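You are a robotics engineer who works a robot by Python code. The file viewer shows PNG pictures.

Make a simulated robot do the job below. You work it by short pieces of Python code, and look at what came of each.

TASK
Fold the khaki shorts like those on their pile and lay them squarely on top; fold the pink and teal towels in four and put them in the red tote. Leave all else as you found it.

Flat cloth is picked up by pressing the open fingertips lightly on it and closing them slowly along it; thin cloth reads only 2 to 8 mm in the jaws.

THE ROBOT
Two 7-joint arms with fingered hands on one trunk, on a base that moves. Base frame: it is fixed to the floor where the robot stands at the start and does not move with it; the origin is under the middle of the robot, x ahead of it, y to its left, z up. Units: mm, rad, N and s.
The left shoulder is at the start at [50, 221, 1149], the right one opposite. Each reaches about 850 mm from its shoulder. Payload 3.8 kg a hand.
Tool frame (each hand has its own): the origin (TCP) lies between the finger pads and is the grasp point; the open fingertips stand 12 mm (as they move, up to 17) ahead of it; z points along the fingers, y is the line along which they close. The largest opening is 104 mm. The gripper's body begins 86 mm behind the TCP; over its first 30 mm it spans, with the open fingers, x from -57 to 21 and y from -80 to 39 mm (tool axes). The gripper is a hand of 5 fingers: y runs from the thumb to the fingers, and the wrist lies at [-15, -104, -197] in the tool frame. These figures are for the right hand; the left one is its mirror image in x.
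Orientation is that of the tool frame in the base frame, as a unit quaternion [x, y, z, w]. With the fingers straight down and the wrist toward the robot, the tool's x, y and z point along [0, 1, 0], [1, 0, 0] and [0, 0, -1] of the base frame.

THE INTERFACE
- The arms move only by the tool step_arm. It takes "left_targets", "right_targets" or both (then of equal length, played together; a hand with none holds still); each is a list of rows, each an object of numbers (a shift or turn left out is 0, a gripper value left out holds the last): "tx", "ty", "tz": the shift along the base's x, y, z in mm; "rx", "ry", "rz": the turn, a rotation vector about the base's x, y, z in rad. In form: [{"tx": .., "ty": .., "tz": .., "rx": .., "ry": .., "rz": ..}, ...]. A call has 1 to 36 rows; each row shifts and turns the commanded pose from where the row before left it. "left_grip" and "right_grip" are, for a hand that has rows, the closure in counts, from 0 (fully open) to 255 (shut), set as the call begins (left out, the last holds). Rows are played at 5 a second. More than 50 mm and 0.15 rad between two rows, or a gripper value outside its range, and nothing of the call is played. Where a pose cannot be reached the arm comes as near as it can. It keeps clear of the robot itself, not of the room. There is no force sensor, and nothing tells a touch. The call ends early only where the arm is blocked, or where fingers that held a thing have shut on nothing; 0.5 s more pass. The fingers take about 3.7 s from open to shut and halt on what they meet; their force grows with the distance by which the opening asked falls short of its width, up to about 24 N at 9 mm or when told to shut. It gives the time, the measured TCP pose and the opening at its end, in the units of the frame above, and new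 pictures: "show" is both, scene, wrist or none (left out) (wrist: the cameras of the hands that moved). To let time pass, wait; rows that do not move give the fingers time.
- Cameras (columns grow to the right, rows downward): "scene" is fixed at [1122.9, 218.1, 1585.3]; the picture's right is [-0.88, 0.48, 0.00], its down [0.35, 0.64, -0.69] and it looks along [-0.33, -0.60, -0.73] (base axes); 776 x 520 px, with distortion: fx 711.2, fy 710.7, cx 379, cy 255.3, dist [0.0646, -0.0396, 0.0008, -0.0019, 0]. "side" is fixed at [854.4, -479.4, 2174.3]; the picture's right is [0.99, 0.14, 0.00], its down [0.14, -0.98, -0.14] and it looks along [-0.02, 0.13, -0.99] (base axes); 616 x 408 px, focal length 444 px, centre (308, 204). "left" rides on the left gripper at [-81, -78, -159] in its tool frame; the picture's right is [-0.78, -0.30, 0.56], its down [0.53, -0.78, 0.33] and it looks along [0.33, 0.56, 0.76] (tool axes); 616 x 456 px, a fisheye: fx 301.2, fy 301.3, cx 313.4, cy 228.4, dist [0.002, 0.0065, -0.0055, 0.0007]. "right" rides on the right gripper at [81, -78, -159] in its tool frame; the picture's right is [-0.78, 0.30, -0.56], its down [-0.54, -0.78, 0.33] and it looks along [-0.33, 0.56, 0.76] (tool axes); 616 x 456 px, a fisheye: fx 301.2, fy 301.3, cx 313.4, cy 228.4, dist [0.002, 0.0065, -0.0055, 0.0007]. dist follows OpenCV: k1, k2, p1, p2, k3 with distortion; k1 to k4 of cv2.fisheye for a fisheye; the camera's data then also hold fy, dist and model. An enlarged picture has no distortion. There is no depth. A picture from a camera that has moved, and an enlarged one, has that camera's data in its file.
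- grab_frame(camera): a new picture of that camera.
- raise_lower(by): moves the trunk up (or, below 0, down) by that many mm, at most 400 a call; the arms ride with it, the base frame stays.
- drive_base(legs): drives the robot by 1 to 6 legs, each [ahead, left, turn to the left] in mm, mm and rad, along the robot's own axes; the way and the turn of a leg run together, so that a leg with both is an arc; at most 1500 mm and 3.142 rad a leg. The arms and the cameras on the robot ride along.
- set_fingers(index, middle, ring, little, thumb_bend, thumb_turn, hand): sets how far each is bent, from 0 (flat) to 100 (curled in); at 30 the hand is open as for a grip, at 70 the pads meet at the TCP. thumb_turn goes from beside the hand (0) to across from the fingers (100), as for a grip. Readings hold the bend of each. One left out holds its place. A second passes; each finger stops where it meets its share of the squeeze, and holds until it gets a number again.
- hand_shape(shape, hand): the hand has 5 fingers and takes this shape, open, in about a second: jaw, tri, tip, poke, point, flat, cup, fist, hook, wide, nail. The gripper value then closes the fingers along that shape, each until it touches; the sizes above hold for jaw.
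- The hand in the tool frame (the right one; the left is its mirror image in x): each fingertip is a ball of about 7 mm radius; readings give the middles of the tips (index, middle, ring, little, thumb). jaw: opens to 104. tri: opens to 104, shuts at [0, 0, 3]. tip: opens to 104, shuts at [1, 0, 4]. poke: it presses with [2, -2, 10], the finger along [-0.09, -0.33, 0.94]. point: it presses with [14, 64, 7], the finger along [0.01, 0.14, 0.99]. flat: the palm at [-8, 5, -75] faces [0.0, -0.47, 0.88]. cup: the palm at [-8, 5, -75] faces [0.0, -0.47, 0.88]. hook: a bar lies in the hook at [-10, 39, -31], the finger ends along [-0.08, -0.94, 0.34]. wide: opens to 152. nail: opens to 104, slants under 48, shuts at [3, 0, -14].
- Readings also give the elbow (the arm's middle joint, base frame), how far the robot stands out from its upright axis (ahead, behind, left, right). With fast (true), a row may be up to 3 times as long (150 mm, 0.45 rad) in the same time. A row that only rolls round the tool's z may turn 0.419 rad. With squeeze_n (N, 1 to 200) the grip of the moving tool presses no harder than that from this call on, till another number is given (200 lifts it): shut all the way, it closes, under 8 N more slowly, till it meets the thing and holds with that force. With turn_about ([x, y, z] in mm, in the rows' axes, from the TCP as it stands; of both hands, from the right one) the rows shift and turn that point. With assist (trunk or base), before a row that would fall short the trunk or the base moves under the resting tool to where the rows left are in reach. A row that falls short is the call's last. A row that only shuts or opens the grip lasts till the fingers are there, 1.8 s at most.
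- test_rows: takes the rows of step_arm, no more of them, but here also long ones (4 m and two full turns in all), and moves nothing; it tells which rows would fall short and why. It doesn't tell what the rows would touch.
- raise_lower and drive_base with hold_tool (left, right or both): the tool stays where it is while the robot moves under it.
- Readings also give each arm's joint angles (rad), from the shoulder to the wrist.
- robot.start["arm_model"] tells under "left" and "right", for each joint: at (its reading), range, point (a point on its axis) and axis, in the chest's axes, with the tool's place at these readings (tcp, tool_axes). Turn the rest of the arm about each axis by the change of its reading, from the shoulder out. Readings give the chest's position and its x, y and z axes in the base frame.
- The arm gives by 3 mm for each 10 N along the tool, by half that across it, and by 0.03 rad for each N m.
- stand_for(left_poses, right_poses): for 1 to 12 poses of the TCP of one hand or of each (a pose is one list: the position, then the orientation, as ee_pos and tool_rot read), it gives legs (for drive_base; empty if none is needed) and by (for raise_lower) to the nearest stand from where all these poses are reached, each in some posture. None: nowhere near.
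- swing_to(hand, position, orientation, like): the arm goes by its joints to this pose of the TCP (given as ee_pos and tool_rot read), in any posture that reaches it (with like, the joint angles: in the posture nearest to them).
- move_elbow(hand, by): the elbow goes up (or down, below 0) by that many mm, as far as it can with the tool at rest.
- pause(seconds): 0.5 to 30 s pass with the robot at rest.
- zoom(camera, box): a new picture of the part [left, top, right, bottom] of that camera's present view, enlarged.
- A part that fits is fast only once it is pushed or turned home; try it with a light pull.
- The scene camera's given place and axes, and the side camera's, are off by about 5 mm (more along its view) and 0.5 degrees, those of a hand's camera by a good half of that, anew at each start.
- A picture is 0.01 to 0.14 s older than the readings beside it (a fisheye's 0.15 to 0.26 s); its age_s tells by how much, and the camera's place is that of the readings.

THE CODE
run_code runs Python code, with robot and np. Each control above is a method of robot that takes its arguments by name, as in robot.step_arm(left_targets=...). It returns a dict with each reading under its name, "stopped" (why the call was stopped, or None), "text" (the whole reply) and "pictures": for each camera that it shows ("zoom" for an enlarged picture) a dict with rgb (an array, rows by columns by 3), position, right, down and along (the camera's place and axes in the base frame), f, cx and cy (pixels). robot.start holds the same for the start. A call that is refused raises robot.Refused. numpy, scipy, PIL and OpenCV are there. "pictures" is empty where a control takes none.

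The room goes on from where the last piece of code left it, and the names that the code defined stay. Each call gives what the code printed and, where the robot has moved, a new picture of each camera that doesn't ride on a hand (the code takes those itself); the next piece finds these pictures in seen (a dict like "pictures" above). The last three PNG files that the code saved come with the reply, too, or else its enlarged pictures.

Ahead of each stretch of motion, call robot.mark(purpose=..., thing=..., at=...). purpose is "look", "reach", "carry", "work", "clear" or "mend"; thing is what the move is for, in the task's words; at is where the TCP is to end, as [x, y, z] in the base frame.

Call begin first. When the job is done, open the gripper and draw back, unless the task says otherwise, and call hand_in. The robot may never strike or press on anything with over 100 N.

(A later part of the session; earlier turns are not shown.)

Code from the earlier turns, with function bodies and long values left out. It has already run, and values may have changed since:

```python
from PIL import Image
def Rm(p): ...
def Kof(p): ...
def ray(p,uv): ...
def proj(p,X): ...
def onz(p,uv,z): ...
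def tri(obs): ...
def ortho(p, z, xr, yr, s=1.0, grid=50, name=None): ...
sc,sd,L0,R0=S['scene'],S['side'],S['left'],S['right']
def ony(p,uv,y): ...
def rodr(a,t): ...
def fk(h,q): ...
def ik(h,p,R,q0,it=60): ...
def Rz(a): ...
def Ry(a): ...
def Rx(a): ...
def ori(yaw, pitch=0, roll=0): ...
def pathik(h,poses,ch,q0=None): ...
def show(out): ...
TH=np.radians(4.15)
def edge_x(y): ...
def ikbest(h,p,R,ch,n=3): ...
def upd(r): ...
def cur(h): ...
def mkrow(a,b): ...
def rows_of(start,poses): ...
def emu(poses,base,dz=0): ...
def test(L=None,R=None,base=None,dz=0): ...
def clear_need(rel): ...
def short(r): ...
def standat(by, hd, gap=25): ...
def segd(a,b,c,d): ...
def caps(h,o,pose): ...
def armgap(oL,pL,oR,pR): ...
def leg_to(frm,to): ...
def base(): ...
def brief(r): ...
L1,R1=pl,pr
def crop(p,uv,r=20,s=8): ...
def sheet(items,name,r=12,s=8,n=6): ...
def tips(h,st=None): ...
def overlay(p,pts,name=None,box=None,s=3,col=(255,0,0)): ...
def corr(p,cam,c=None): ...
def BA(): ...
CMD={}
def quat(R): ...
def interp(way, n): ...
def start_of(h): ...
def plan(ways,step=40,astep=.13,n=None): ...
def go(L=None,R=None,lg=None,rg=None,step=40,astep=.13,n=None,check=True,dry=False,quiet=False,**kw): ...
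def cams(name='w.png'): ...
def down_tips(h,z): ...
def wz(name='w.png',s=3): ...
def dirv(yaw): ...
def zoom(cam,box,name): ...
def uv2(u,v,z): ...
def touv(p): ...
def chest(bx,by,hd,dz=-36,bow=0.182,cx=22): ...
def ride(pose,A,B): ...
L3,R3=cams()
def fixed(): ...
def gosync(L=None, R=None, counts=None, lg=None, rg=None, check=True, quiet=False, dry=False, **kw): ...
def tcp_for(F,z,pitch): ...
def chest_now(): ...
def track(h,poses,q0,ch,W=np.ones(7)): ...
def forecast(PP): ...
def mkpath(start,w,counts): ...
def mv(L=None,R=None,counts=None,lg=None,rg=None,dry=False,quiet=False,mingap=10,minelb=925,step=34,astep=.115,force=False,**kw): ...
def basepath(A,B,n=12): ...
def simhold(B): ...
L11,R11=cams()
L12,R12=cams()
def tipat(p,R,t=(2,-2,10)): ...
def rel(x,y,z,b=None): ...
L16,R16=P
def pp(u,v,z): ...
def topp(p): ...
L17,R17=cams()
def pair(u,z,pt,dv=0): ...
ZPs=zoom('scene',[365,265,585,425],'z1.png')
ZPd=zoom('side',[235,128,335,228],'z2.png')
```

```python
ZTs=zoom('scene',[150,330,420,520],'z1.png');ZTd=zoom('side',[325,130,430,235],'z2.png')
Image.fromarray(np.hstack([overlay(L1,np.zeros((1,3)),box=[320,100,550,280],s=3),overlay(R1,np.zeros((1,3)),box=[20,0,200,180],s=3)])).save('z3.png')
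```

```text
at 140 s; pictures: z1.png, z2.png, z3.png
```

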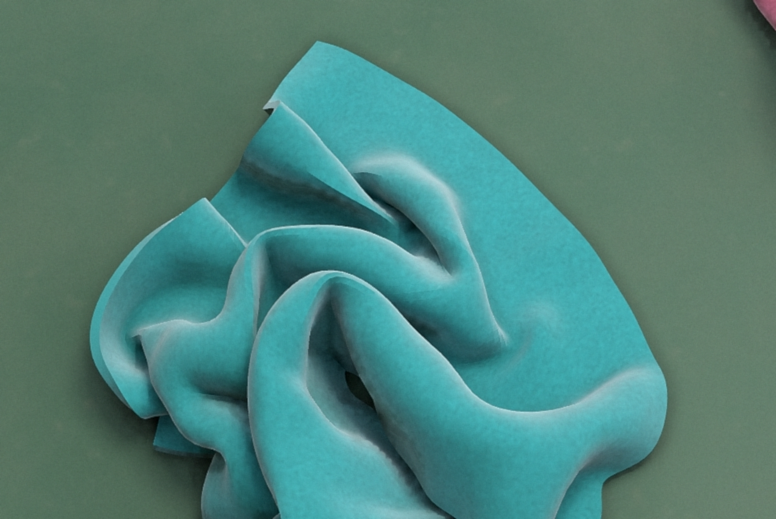

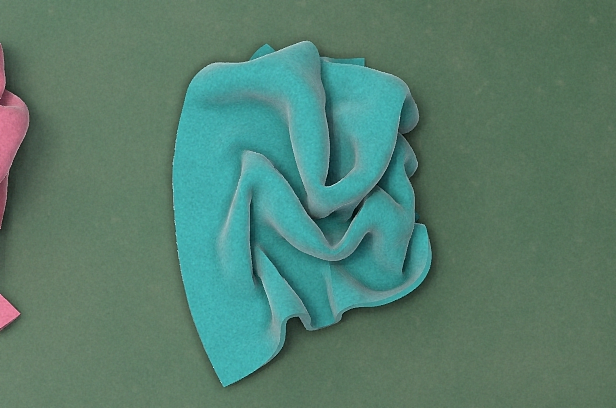

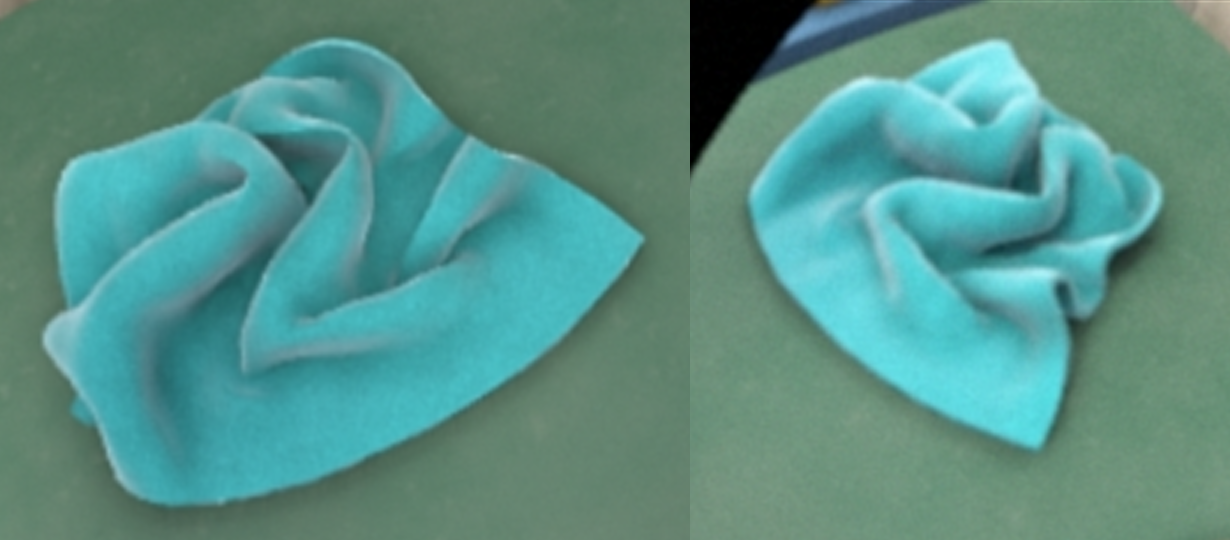

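```python
R0c,L1c,L0c=corr(R0,'right'),corr(L1,'left'),corr(L0,'left')
print('A',tri([(ZPs,(555,138)),(ZPd,(207,149)),(R0c,(130+(947-750)/3,50+275/3))]))
print('edge left end',tri([(ZPs,(495,478)),(ZPd,(359,46))]))
print('edge right end',tri([(ZPs,(234,93)),(ZPd,(315,288))]))
print('lobe under A',tri([(ZPs,(555,245)),(ZPd,(232,122)),(R0c,(130+(895-750)/3,50+260/3))]))
print('lobe left',tri([(ZPs,(670,365)),(ZPd,(232,55)),(R0c,(130+(792-750)/3,50+215/3))]))
print('right fold',tri([(ZPd,(213,202)),(R0c,(130+(1000-750)/3,50+325/3))]))
# tote
a=ortho(L16,897,(1040,1380),(-1420,-940),1.2);L17b=L17
Image.fromarray(np.hstack([a,ortho(corr(L3,'left',np.zeros(6)),897,(1040,1380),(-1420,-940),1.2)])).save('o2.png')
Lh=corr(robot.grab_frame(camera='left')['pictures']['left'],'left')
Image.fromarray(np.hstack([ortho(p,897,(1040,1380),(-1420,-940),1.2) for p in (L11,L12)])).save('o1.png')
```

```text
A (array([ 673.1, -210.5,  858.5]), [array([-3.6,  0.9]), array([-1.8, -1.6]), array([0.3, 0. ])])
edge left end (array([ 772.3, -108.3,  828.3]), [array([-3.9,  0.3]), array([-1.5, -1.2])])
edge right end (array([ 768. , -301.6,  847.5]), [array([-2.6,  0.2]), array([-1.2, -0.8])])
lobe under A (array([ 686. , -181.5,  828.3]), [array([3.5, 2.2]), array([-0.2, -0.5]), array([1.4, 0.2])])
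lobe left (array([ 677.1, -122.4,  818. ]), [array([-5.6, -4.6]), array([ 1.3, -6. ]), array([0.4, 1.9])])
right fold (array([ 682.5, -244.3,  835.9]), [array([ 0.7, -2.8]), array([1.1, 1.1])])
at 140 s; pictures: o2.png, o1.png
```

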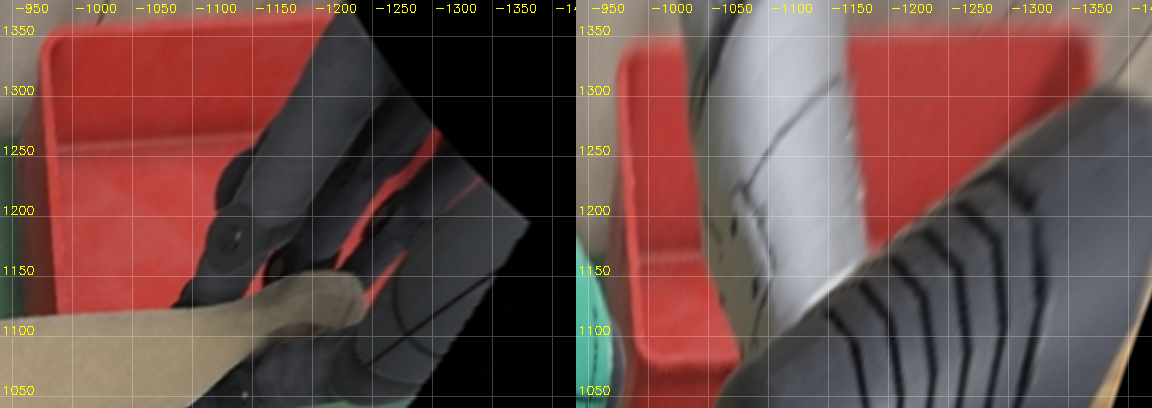

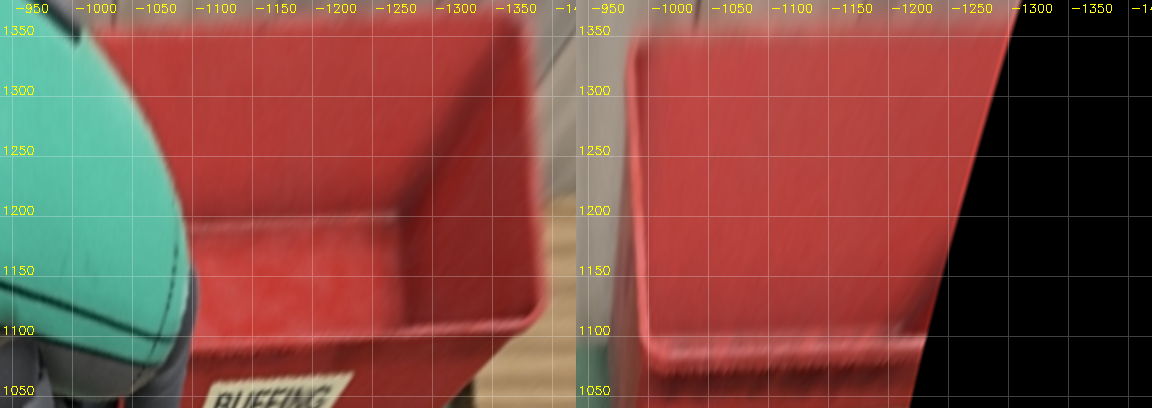

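```python
E1=(250,-560,TH)
robot.mark(purpose='reach',thing='pink towel',at=[635,-455,940])
r=upd(robot.drive_base(legs=[leg_to(base(),E1)]));brief(r);CMD.clear()
Ra=ori(0,40)
WL=[([625,-300,925],ori(-2,22)),([650,-211,880],Ra)]
mv(L=WL+[([690,-210,859],Ra)],dry=True);
```

```text
t 144.8 stopped None base [257.4, -576.8, 0.077]
  left [635.7, -472.6, 940.3] w 58.1 bend [47.0, 48.0, 47.0, 47.0, 49.0, 100.0] q [1.031, 0.805, -1.063, 2.37, 0.754, -1.663, 1.145] elb [451.2, -149.0, 1056.0]
  right [805.4, -665.1, 955.3] w 50.2 bend [50.0, 50.0, 50.0, 50.0, 51.0, 100.0] q [0.75, 0.609, -0.461, 1.834, 1.014, -1.344, -0.154] elb [493.9, -938.9, 996.0]
PLAN [6, 4, 2] left hand would fall short: row 2, 3, 4, 5, 6, 7, 8 (row 2: joint 4 at its end (1 is at the shoulder); short by 15.0 mm and 0.035 rad; another posture of the arm reaches the last pose; with assist the robot looks for a place from which the rows are in reach) gap 165 elbow over table {'left': 2000} {'left_targets': (32, 0.08)}
   left [ 0.76  1.59 -1.48  2.15 -0.99 -0.75  2.34] [ 275.  -61. 1160.]
at 145 s; pictures: scene, side
```

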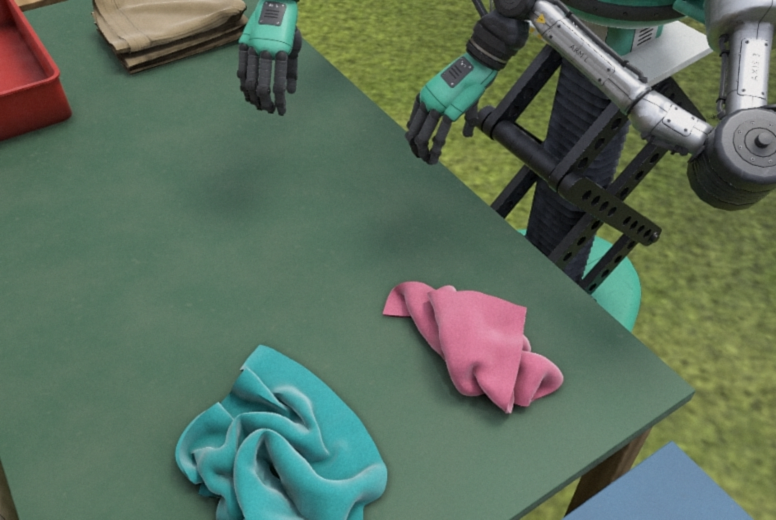

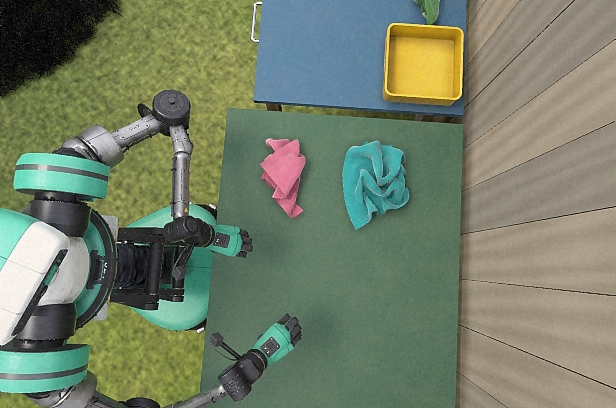

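```python
Ra=ori(0,36)
robot.mark(purpose='reach',thing='pink towel',at=[690,-210,859])
WL=[([685,-340,935],ori(-3,6)),([668,-225,905],ori(0,28)),([660,-211,878],Ra)]
PP,O=mv(L=WL+[([690,-210,859],Ra)],dry=True)
mv(L=WL,lg=165)
P=cams();z=zoom('left',[220,170,440,390],'z1.png');La=z
overlay(z,np.r_[[[673.1,-210.5,858.5]],tips('left')],'z1.png',box=[0,0,616,616],s=1);zoom('scene',[440,230,640,400],'z2.png');
```

```text
PLAN [5, 4, 2, 2] every row is in reach gap 144 elbow over table {'left': 2000} {'left_targets': (36, 0.1)}
   left [ 0.74  1.61 -1.42  2.17 -0.85 -0.67  2.25] [ 273.  -61. 1166.]
t 147.6 stopped None
  left [660.2, -211.3, 877.8] err [ 0.2 -0.3 -0.2] w 38.2 bend [56.0, 56.0, 56.0, 56.0, 55.0] q [0.7, 1.73, -1.41, 2.29, -0.89, -0.7, 2.29] elb [253.0, -63.1, 1195.2]
at 148 s; pictures: scene, side, w.png, z1.png, z2.png
```

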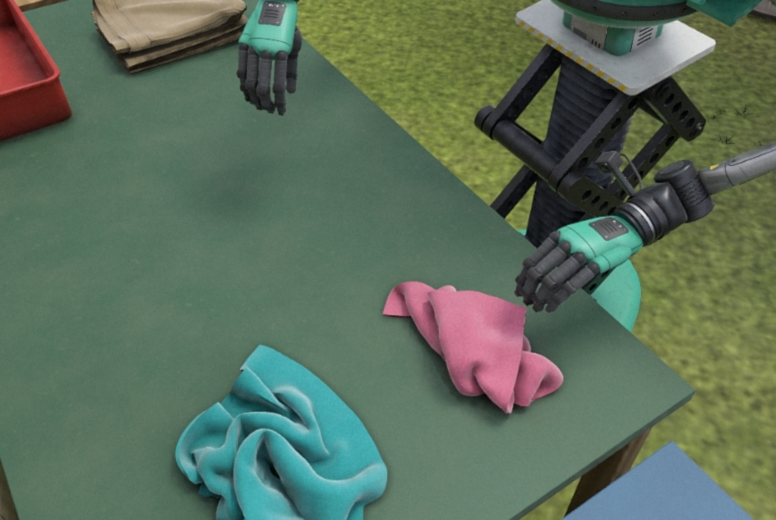

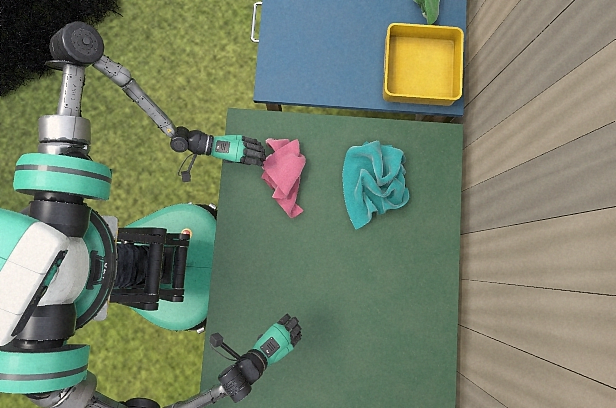

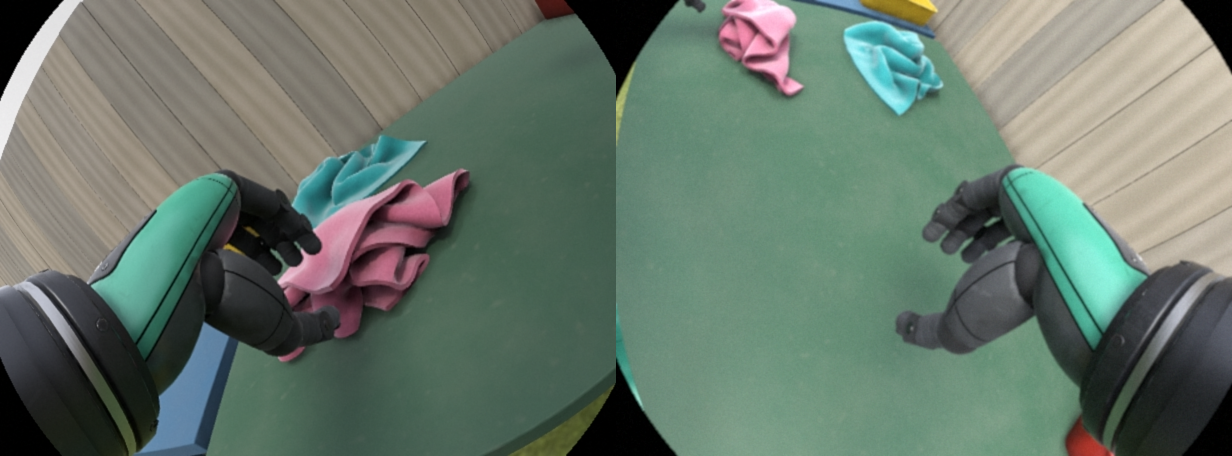

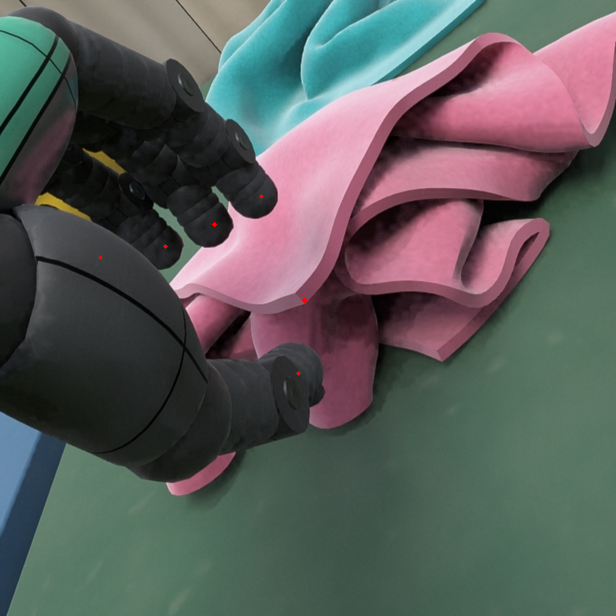

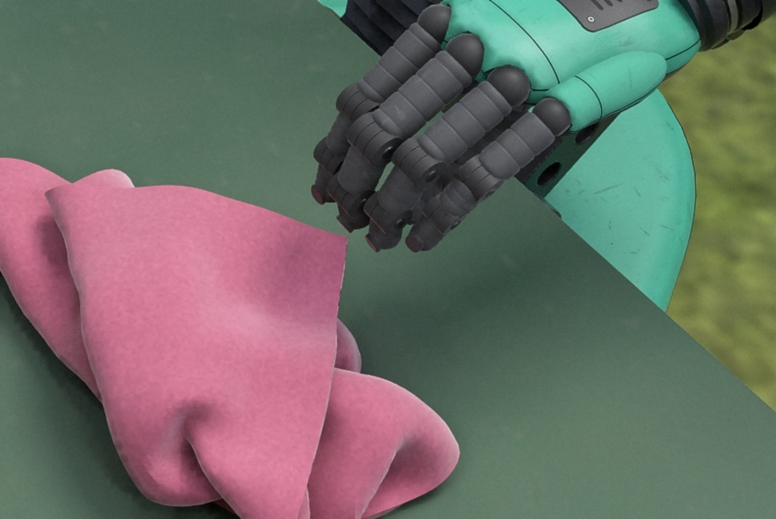

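```python
mv(L=[([674,-210,861],Ra),([691,-210,857],Ra)],counts=[2,2])
z=zoom('left',[220,170,440,390],'z0.png')
robot.mark(purpose='work',thing='pink towel',at=[691,-210,857])
mv(L=[([691,-210,857],Ra)],counts=[1],lg=255)
z=zoom('left',[220,170,440,390],'z1.png');zoom('scene',[440,230,640,400],'z2.png');
```

```text
t 148.9 stopped None
  left [691.2, -210.8, 857.3] err [ 0.2 -0.8  0.3] w 38.2 bend [56.0, 56.0, 56.0, 56.0, 55.0] q [0.7, 1.61, -1.38, 2.17, -0.85, -0.67, 2.24] elb [273.9, -61.8, 1164.8]
t 151.6 stopped None
  left [690.8, -210.6, 857.1] err [-0.2 -0.6  0.1] w 0.0 bend [69.0, 71.0, 72.0, 72.0, 70.0] q [0.7, 1.61, -1.38, 2.17, -0.85, -0.68, 2.24] elb [273.9, -61.8, 1164.8]
at 152 s; pictures: scene, side, z0.png, z1.png, z2.png
```

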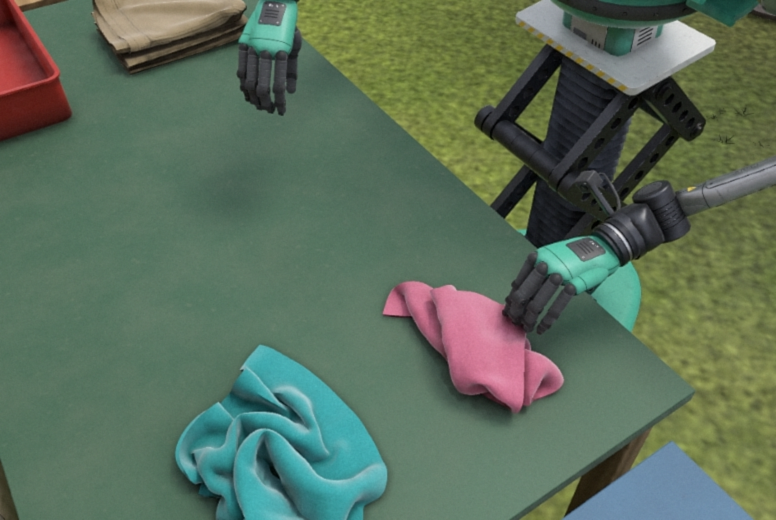

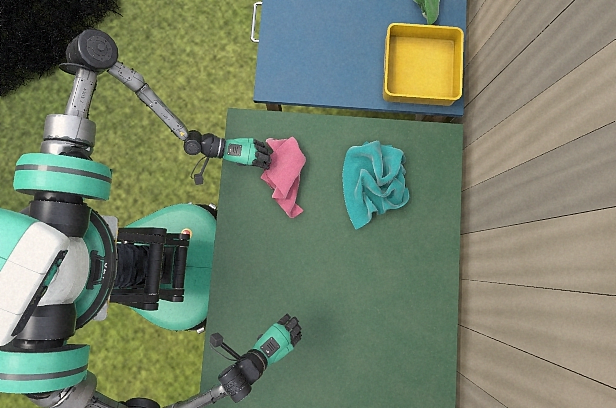

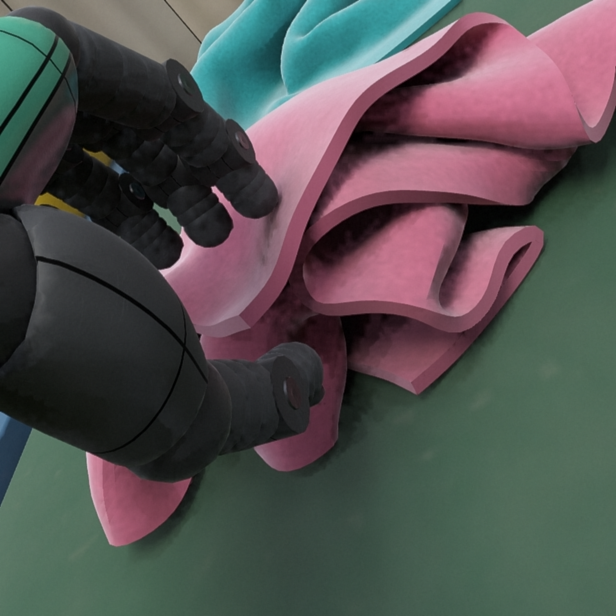

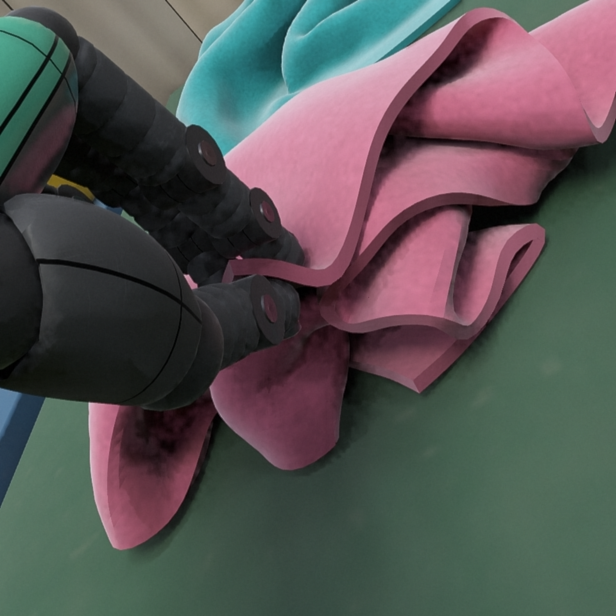

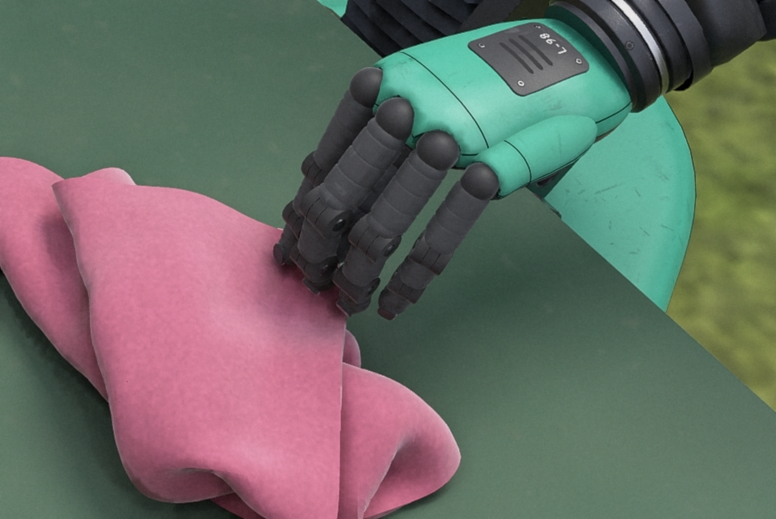

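```python
robot.mark(purpose='work',thing='pink towel',at=[770,-440,1320])
WL=[([720,-225,960],ori(0,30)),([765,-330,1170],ori(0,32)),([770,-440,1320],ori(0,40))]
PP,O=mv(L=WL,counts=[4,8,8],dry=True);show(O['left'][::4])
mv(L=WL,counts=[4,8,8])
P=cams();
```

```text
PLAN [4, 8, 8] every row is in reach gap 272 elbow over table {'left': 1163} {'left_targets': (32, 0.03)}
   left [ 1.66  0.65 -0.8   2.07  0.65 -1.64  0.91] [ 513. -177. 1194.]
[ 0.74  1.65 -1.33  2.21 -0.69 -0.62  2.13] 0 0 elb [ 268.  -62. 1176.] wr [ 501. -197.  986.]
[ 0.84  1.7  -1.02  2.33  0.17 -0.58  1.47] 0 0 elb [ 262.  -63. 1198.] wr [ 537. -217. 1104.]
[ 0.99  1.47 -0.75  2.35  0.66 -0.92  1.06] 0 0 elb [ 310.  -63. 1163.] wr [ 562. -270. 1211.]
[ 1.27  1.1  -0.7   2.27  0.75 -1.33  0.91] 0 0 elb [ 407.  -93. 1138.] wr [ 571. -328. 1300.]
[ 1.51  0.83 -0.75  2.17  0.7  -1.55  0.9 ] 0 0 elb [ 478. -139. 1163.] wr [ 567. -383. 1365.]
t 156.2 stopped None
  left [770.0, -440.6, 1319.2] err [ 0.  -0.6 -0.8] w 0.0 bend [69.0, 71.0, 72.0, 72.0, 70.0] q [1.69, 0.68, -0.83, 2.07, 0.67, -1.62, 0.93] elb [509.0, -171.9, 1201.0]
at 156 s; pictures: scene, side, w.png
```

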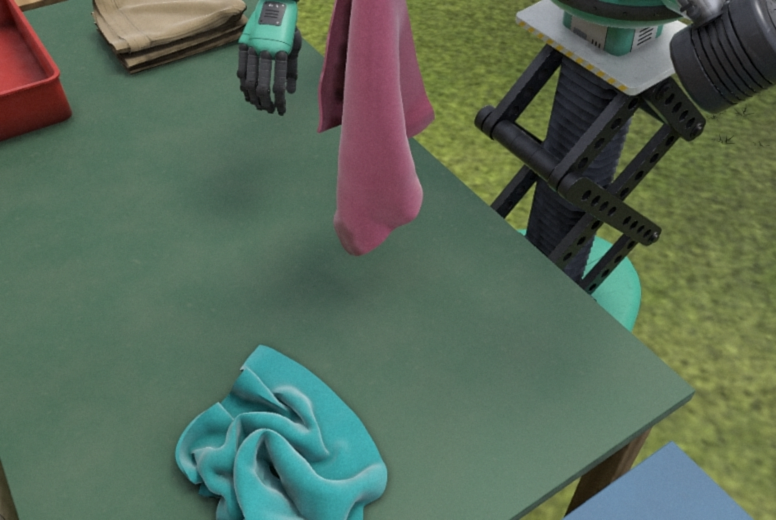

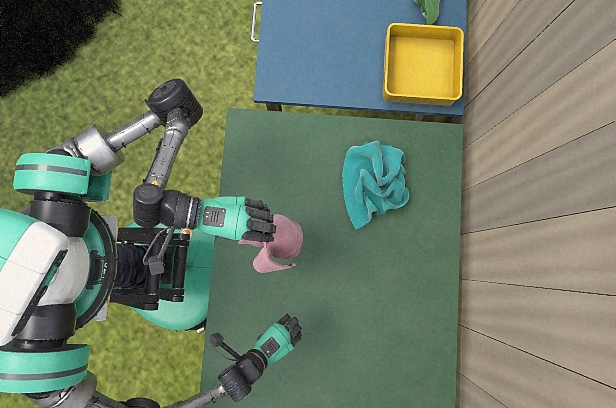

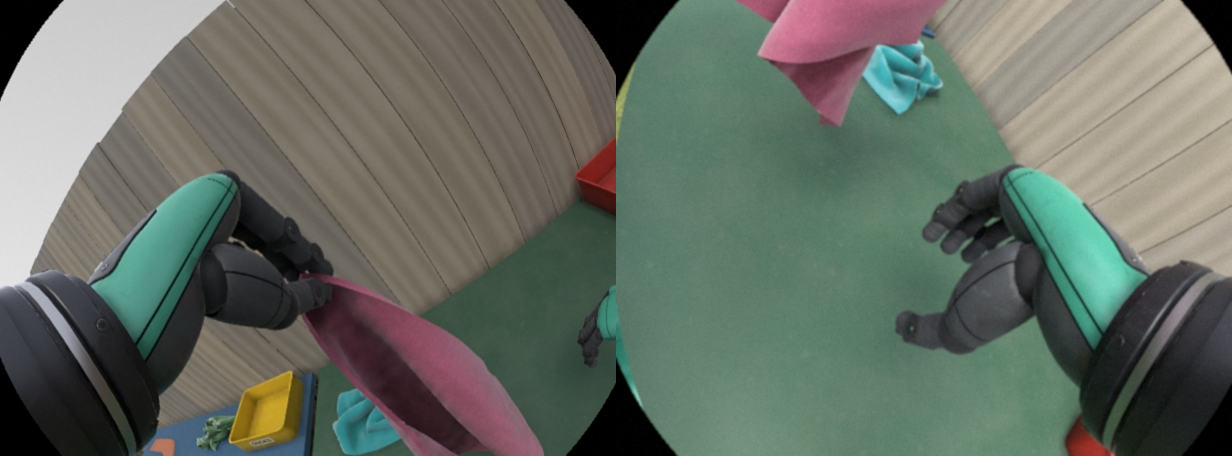

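```python
r=upd(robot.pause(seconds=2))
Zs=zoom('scene',[270,0,490,270],'z1.png');Zd=zoom('side',[225,190,335,300],'z2.png');Zr=zoom('right',[80,0,360,160],'z3.png')
```

```text
at 161 s; pictures: scene, side, z1.png, z2.png, z3.png
```

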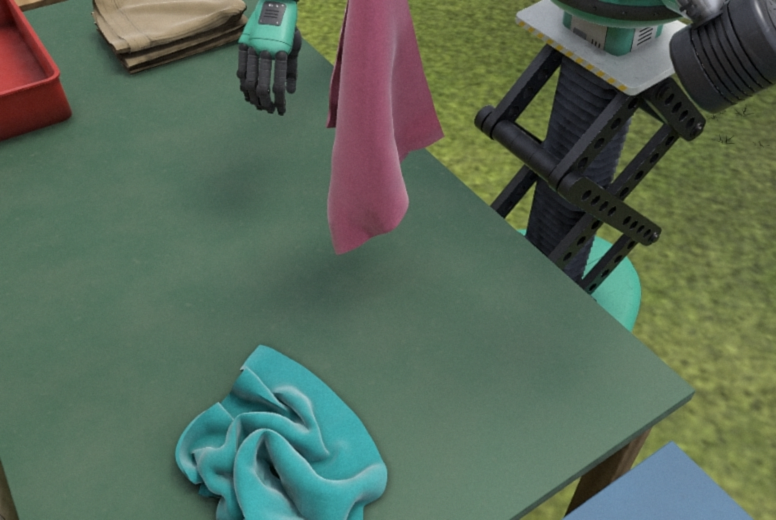

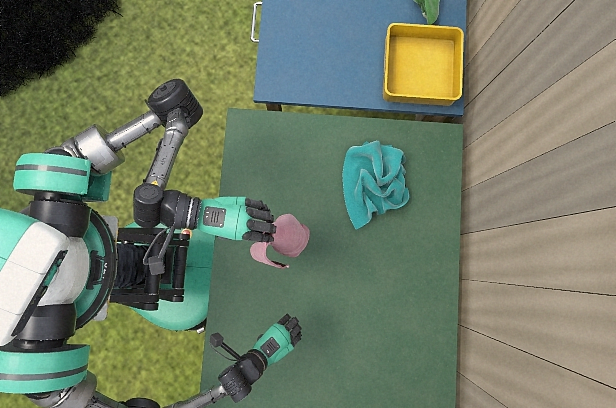

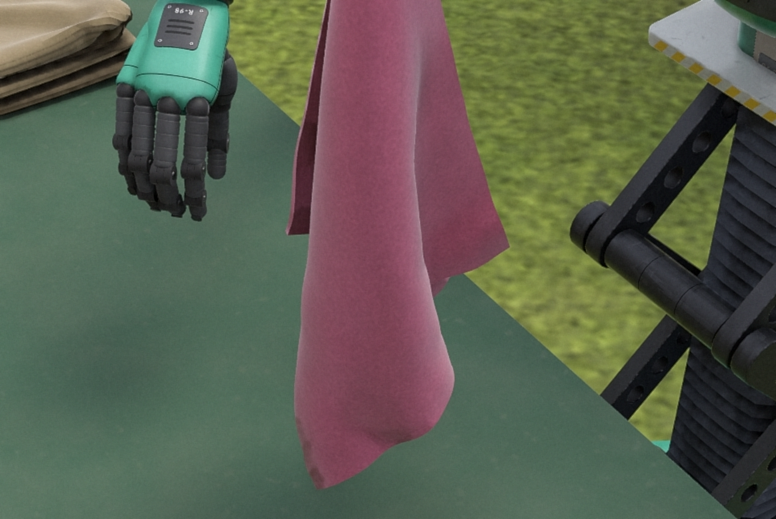

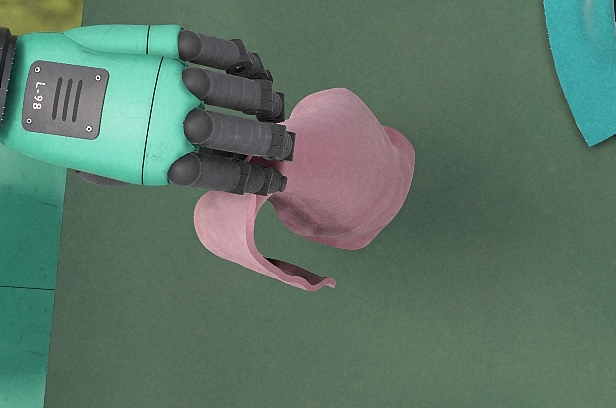

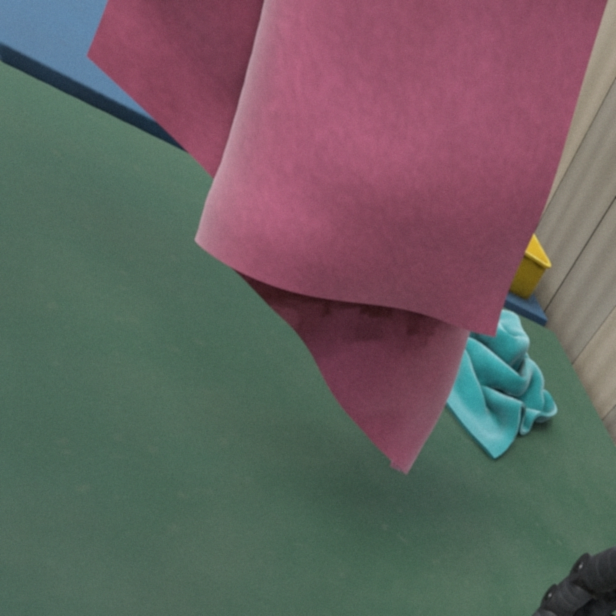

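```python
cR=tri([(Zs,(287,234)),(Zd,(335,286)),(Zr,(494,335))]);print('right corner',cR, np.linalg.norm(cR[0]-cur('left')[0]))
cL=tri([(Zs,(509,246)),(Zr,(88,55))]);print('left corner',cL, np.linalg.norm(cL[0]-cur('left')[0]))
cB=tri([(Zs,(324,489)),(Zr,(406,474))]);print('bottom',cB, np.linalg.norm(cB[0]-cur('left')[0]))
print('fold',tri([(Zd,(196,225)),(Zr,(196,240))]))
Zd2=zoom('side',[225,190,335,300],'z2.png');Zr2=zoom('right',[80,0,360,160],'z3.png')
```

```text
right corner (array([ 806.7, -503. , 1014.5]), [array([1.1, 1.6]), array([-1.3,  0.7]), array([ 2.9, -0.3])]) 313.6069082794368
left corner (array([ 671.4, -430.7, 1002.9]), [array([-0.4,  0.2]), array([-1.1, -1.2])]) 332.0233535469544
bottom (array([ 832.7, -432.4,  837.8]), [array([-12. ,  -0.5]), array([-9.9, -4.9])]) 485.97308545085303
fold (array([ 698. , -473.6,  983. ]), [array([-3. , -0.8]), array([7.5, 4.4])])
at 164 s; pictures: z2.png, z3.png
```

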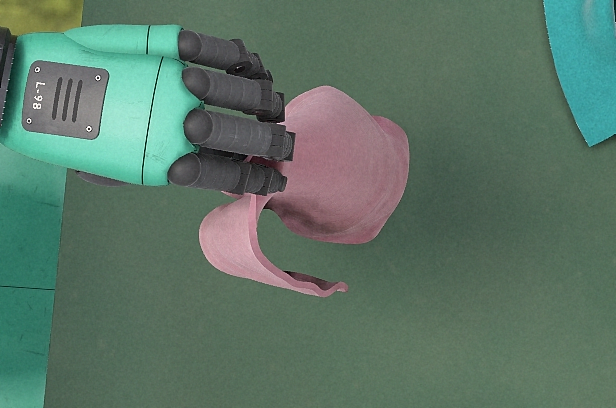

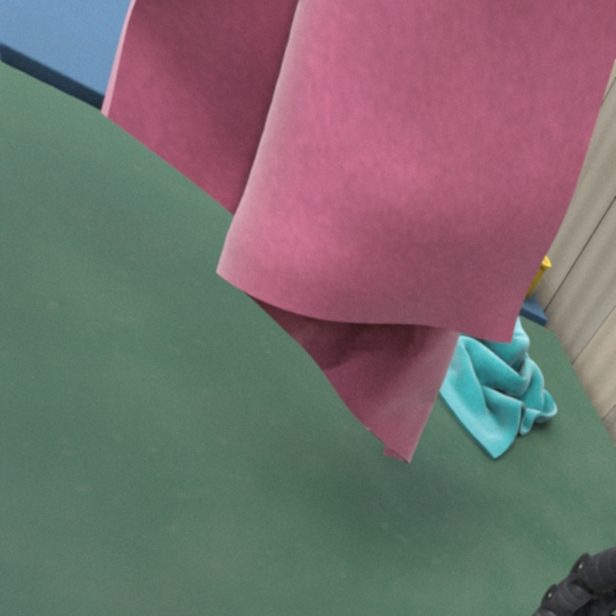

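```python
robot.mark(purpose='reach',thing='pink towel',at=[765,-605,988])
WL=[([770,-440,1305],ori(-36,40)),([770,-440,1272],ori(-45,40))]
WR=[([785,-640,985],ori(15,3,60)),([765,-605,988],ori(0,0,85))]
PP,O=mv(L=WL,R=WR,counts=[9,5],dry=True)
mv(L=WL,R=WR,counts=[9,5])
r=upd(robot.pause(seconds=1))
P=cams();Zs=zoom('scene',[270,0,490,270],'z1.png');Zd=zoom('side',[225,190,335,300],'z2.png')
```

```text
PLAN [9, 5] every row is in reach gap 284 elbow over table {'left': 1147, 'right': 2000} {'left_targets': (8, 0.07), 'right_targets': (10, 0.13)}
   left [ 1.3   0.88 -0.53  1.93  1.5  -1.    0.05] [ 457. -126. 1127.]
   right [ 0.12  0.21 -0.03  1.96  1.33 -0.85  0.55] [ 350. -854.  893.]
t 167.5 stopped None
  left [770.3, -440.1, 1271.8] err [ 0.3 -0.1 -0.2] w 0.0 bend [69.0, 71.0, 72.0, 72.0, 70.0] q [1.29, 0.88, -0.53, 1.93, 1.5, -0.99, 0.06] elb [456.0, -125.9, 1127.0]
  right [764.5, -604.9, 988.5] err [-0.5  0.1  0.5] w 50.2 bend [50.0, 50.0, 50.0, 50.0, 51.0] q [0.12, 0.21, -0.02, 1.97, 1.33, -0.85, 0.55] elb [349.0, -854.9, 892.9]
at 169 s; pictures: scene, side, w.png, z1.png, z2.png
```

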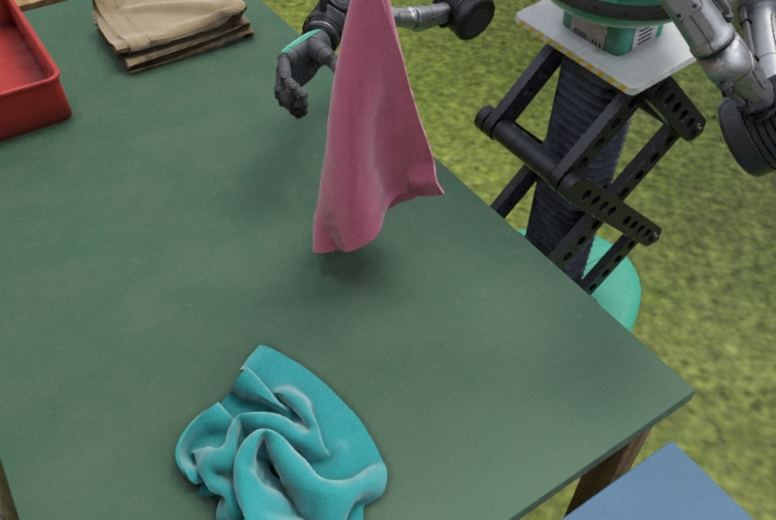

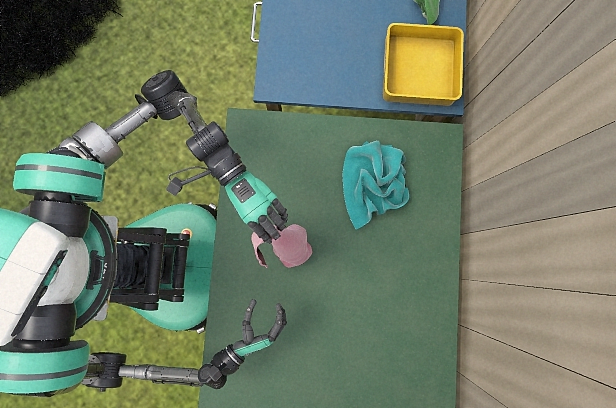

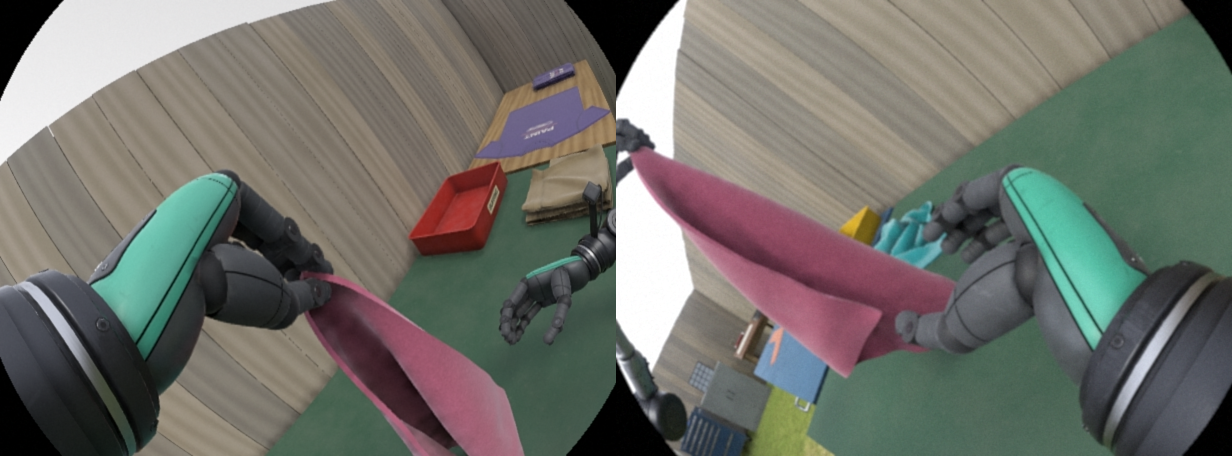

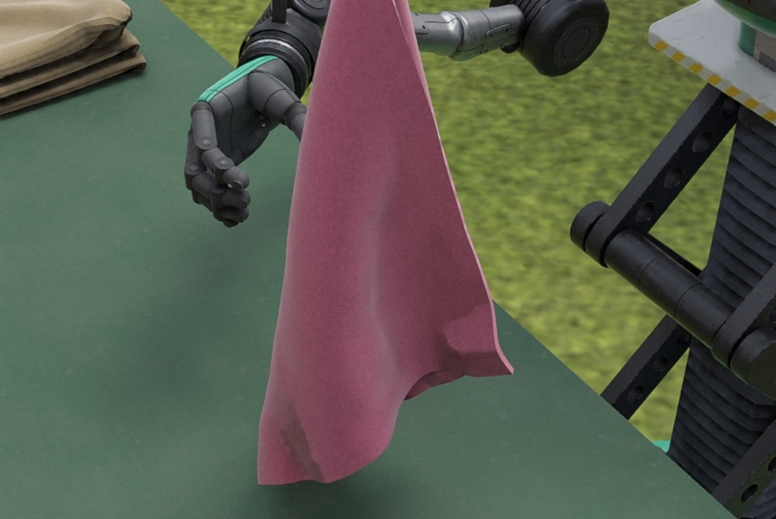

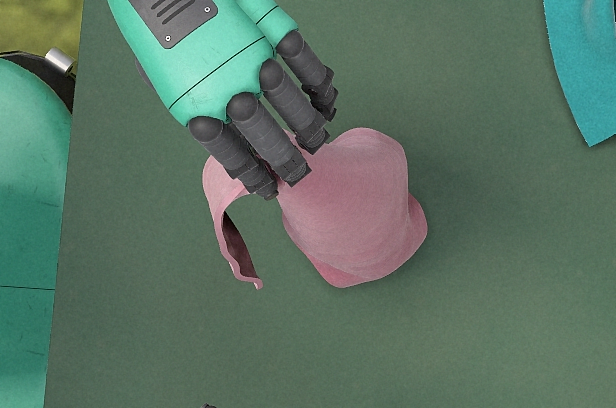

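```python
Rr=P[1]
print(tri([(Zd,(260,288)),(Rr,(265,311))]))
print('fold',tri([(Zd,(205,185)),(Rr,(230,376))]))
print('bottom',tri([(Zs,(258,484)),(Zd,(345,287))]),tri([(Zs,(258,484)),(Zd,(426,230))]))
Zd=zoom('side',[225,190,335,300],'z2.png');Zr=zoom('right',[200,240,360,400],'z3.png')
```

```text
(array([ 755.5, -513.7,  967.1]), [array([4.9, 2.6]), array([-2.5,  3.7])])
fold (array([ 695.4, -443.1,  942.2]), [array([-2. , -0.4]), array([ 0.7, -1.1])])
bottom (array([ 824.1, -512.8,  767.9]), [array([23. , -3.3]), array([19.8, 10.5])]) (array([ 867.4, -451. ,  843.5]), [array([ 0.8, -0.1]), array([0.6, 0.4])])
at 169 s; pictures: z2.png, z3.png
```

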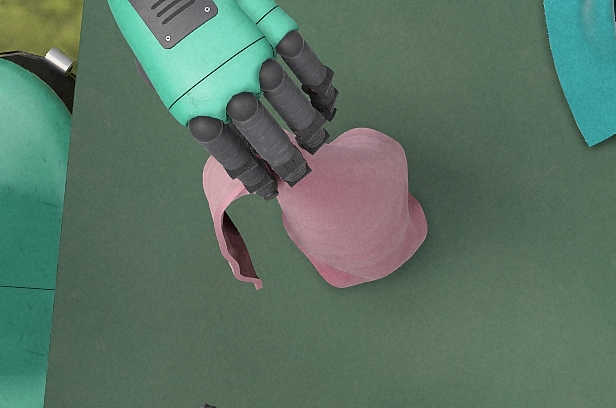

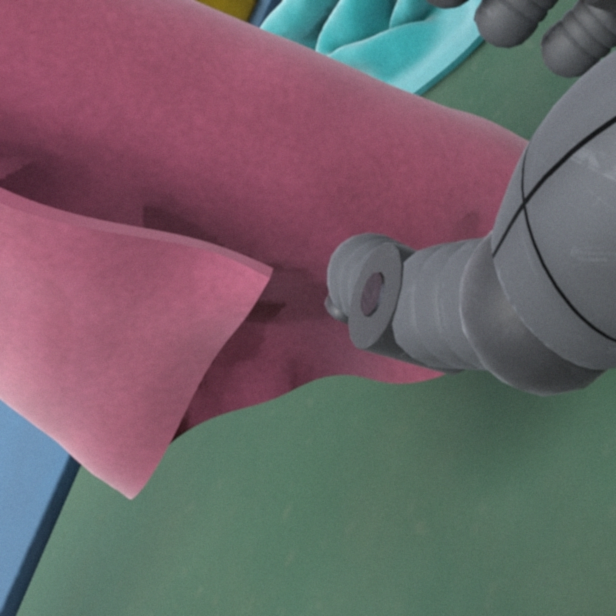

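```python
Rb=ori(14,0,90);T=np.array([745,-497,984.]);zt=Rb[:,2]
mv(R=[(T-45*zt+[4,0,0],Rb),(T,Rb)],counts=[3,3],rg=160)
zoom('right',[220,190,400,370],'z0.png');zoom('side',[225,190,335,300],'z2.png')
robot.mark(purpose='work',thing='pink towel',at=list(map(float,T)))
mv(R=[(T,Rb)],counts=[1],rg=255)
zoom('right',[220,190,400,370],'z1.png');
```

```text
t 171.0 stopped None
  right [744.4, -497.0, 983.9] err [-0.6  0.  -0.1] w 38.6 bend [55.0, 55.0, 55.0, 55.0, 55.0] q [0.3, 0.25, -0.35, 1.77, 1.55, -0.74, 0.43] elb [399.1, -852.1, 902.9]
t 173.8 stopped None
  right [744.7, -496.9, 984.6] err [-0.3  0.1  0.6] w 0.0 bend [69.0, 71.0, 72.0, 72.0, 70.0] q [0.3, 0.25, -0.35, 1.77, 1.55, -0.74, 0.43] elb [399.1, -852.1, 902.9]
at 174 s; pictures: scene, side, z0.png, z2.png, z1.png
```

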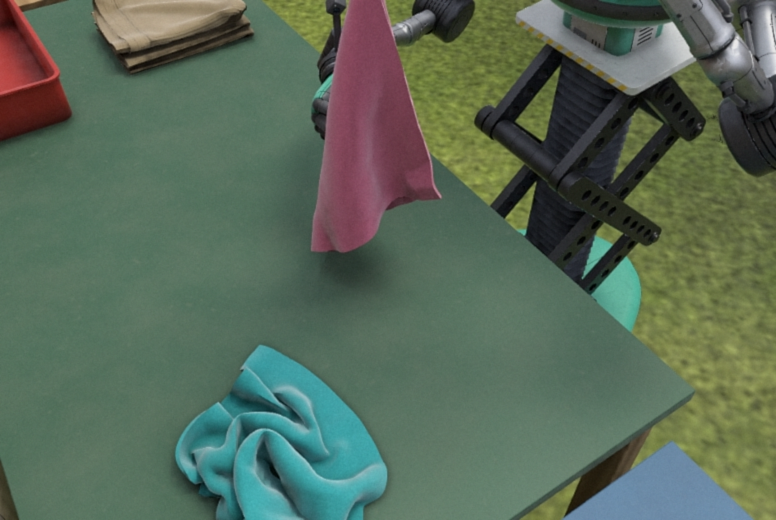

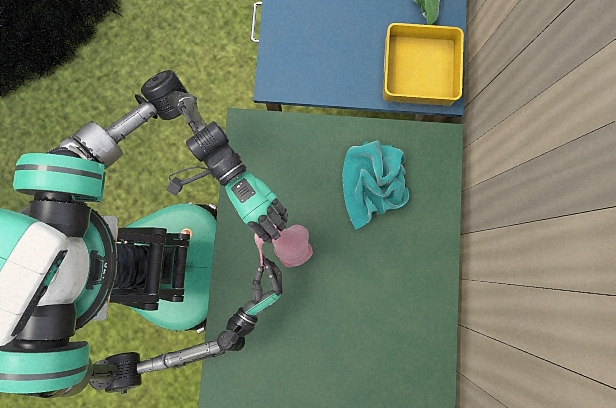

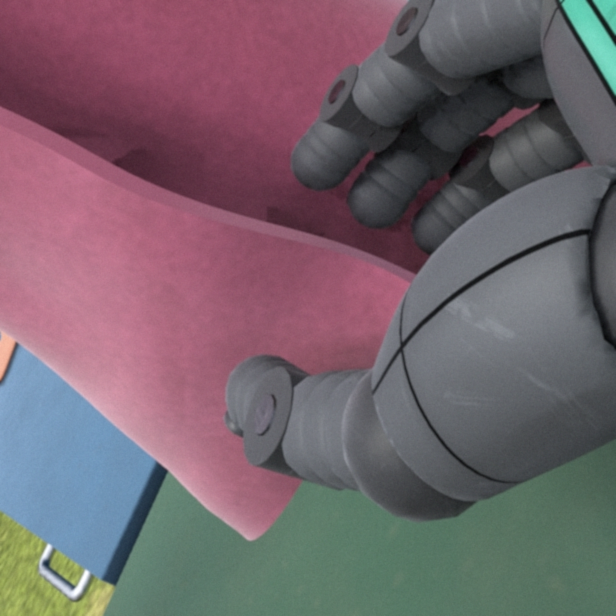

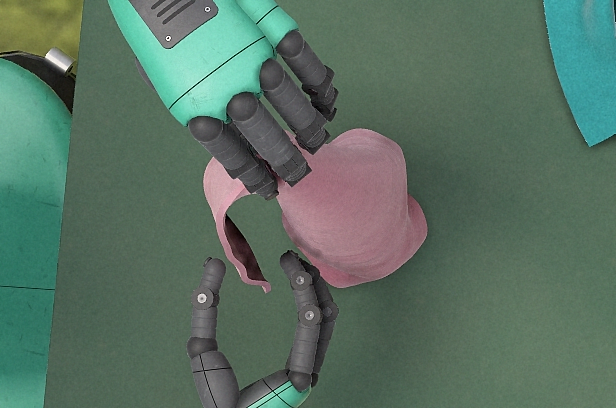

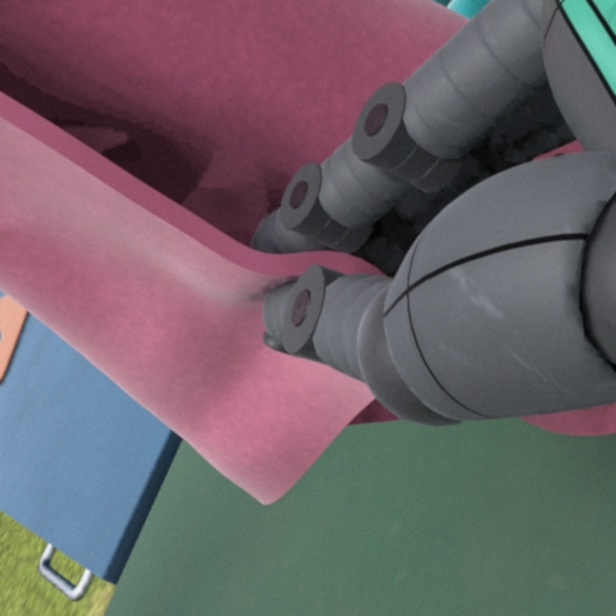

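```python
TU=np.array([np.cos(TH),np.sin(TH)]);TV=np.array([-TU[1],TU[0]]);T0=np.array([574,-590.])   # table frame: u from the front edge, v to the left
def tb(u,v,z): return np.r_[T0+u*TU+v*TV,z]
def totb(p): d=np.array(p[:2])-T0; return np.array([d@TU,d@TV])
def ot(yaw=0,pitch=0,roll=0): return Rz(TH)@Ry(-np.radians(pitch))@ori(yaw,0,roll)
robot.mark(purpose='work',thing='pink towel',at=list(map(float,tb(150,-149,1190))))
WL=[(tb(185,135,1262),ot(-25,32,-10)),(tb(150,149,1190),ot(0,22,-18))]
WR=[(tb(165,-70,1075),ot(5,8,55)),(tb(150,-149,1190),ot(0,22,14))]
PP,O=mv(L=WL,R=WR,counts=[7,8],dry=True)
print([round(np.linalg.norm(a[0]-b[0])) for a,b in zip(PP['left'],PP['right'])])
```

```text
PLAN [7, 8] every row is in reach gap 180 elbow over table {'left': 1160, 'right': 2000} {'left_targets': (14, 0.06), 'right_targets': (29, 0.1)}
   left [ 1.35  0.98 -0.7   2.34  0.98 -1.47  1.19] [ 440. -111. 1141.]
   right [ 1.03  1.   -0.3   2.34  1.01 -1.55  0.94] [  480. -1025.  1101.]
[288, 284, 281, 279, 279, 279, 278, 278, 278, 278, 280, 283, 287, 292, 298]
at 174 s; pictures: scene, side
```

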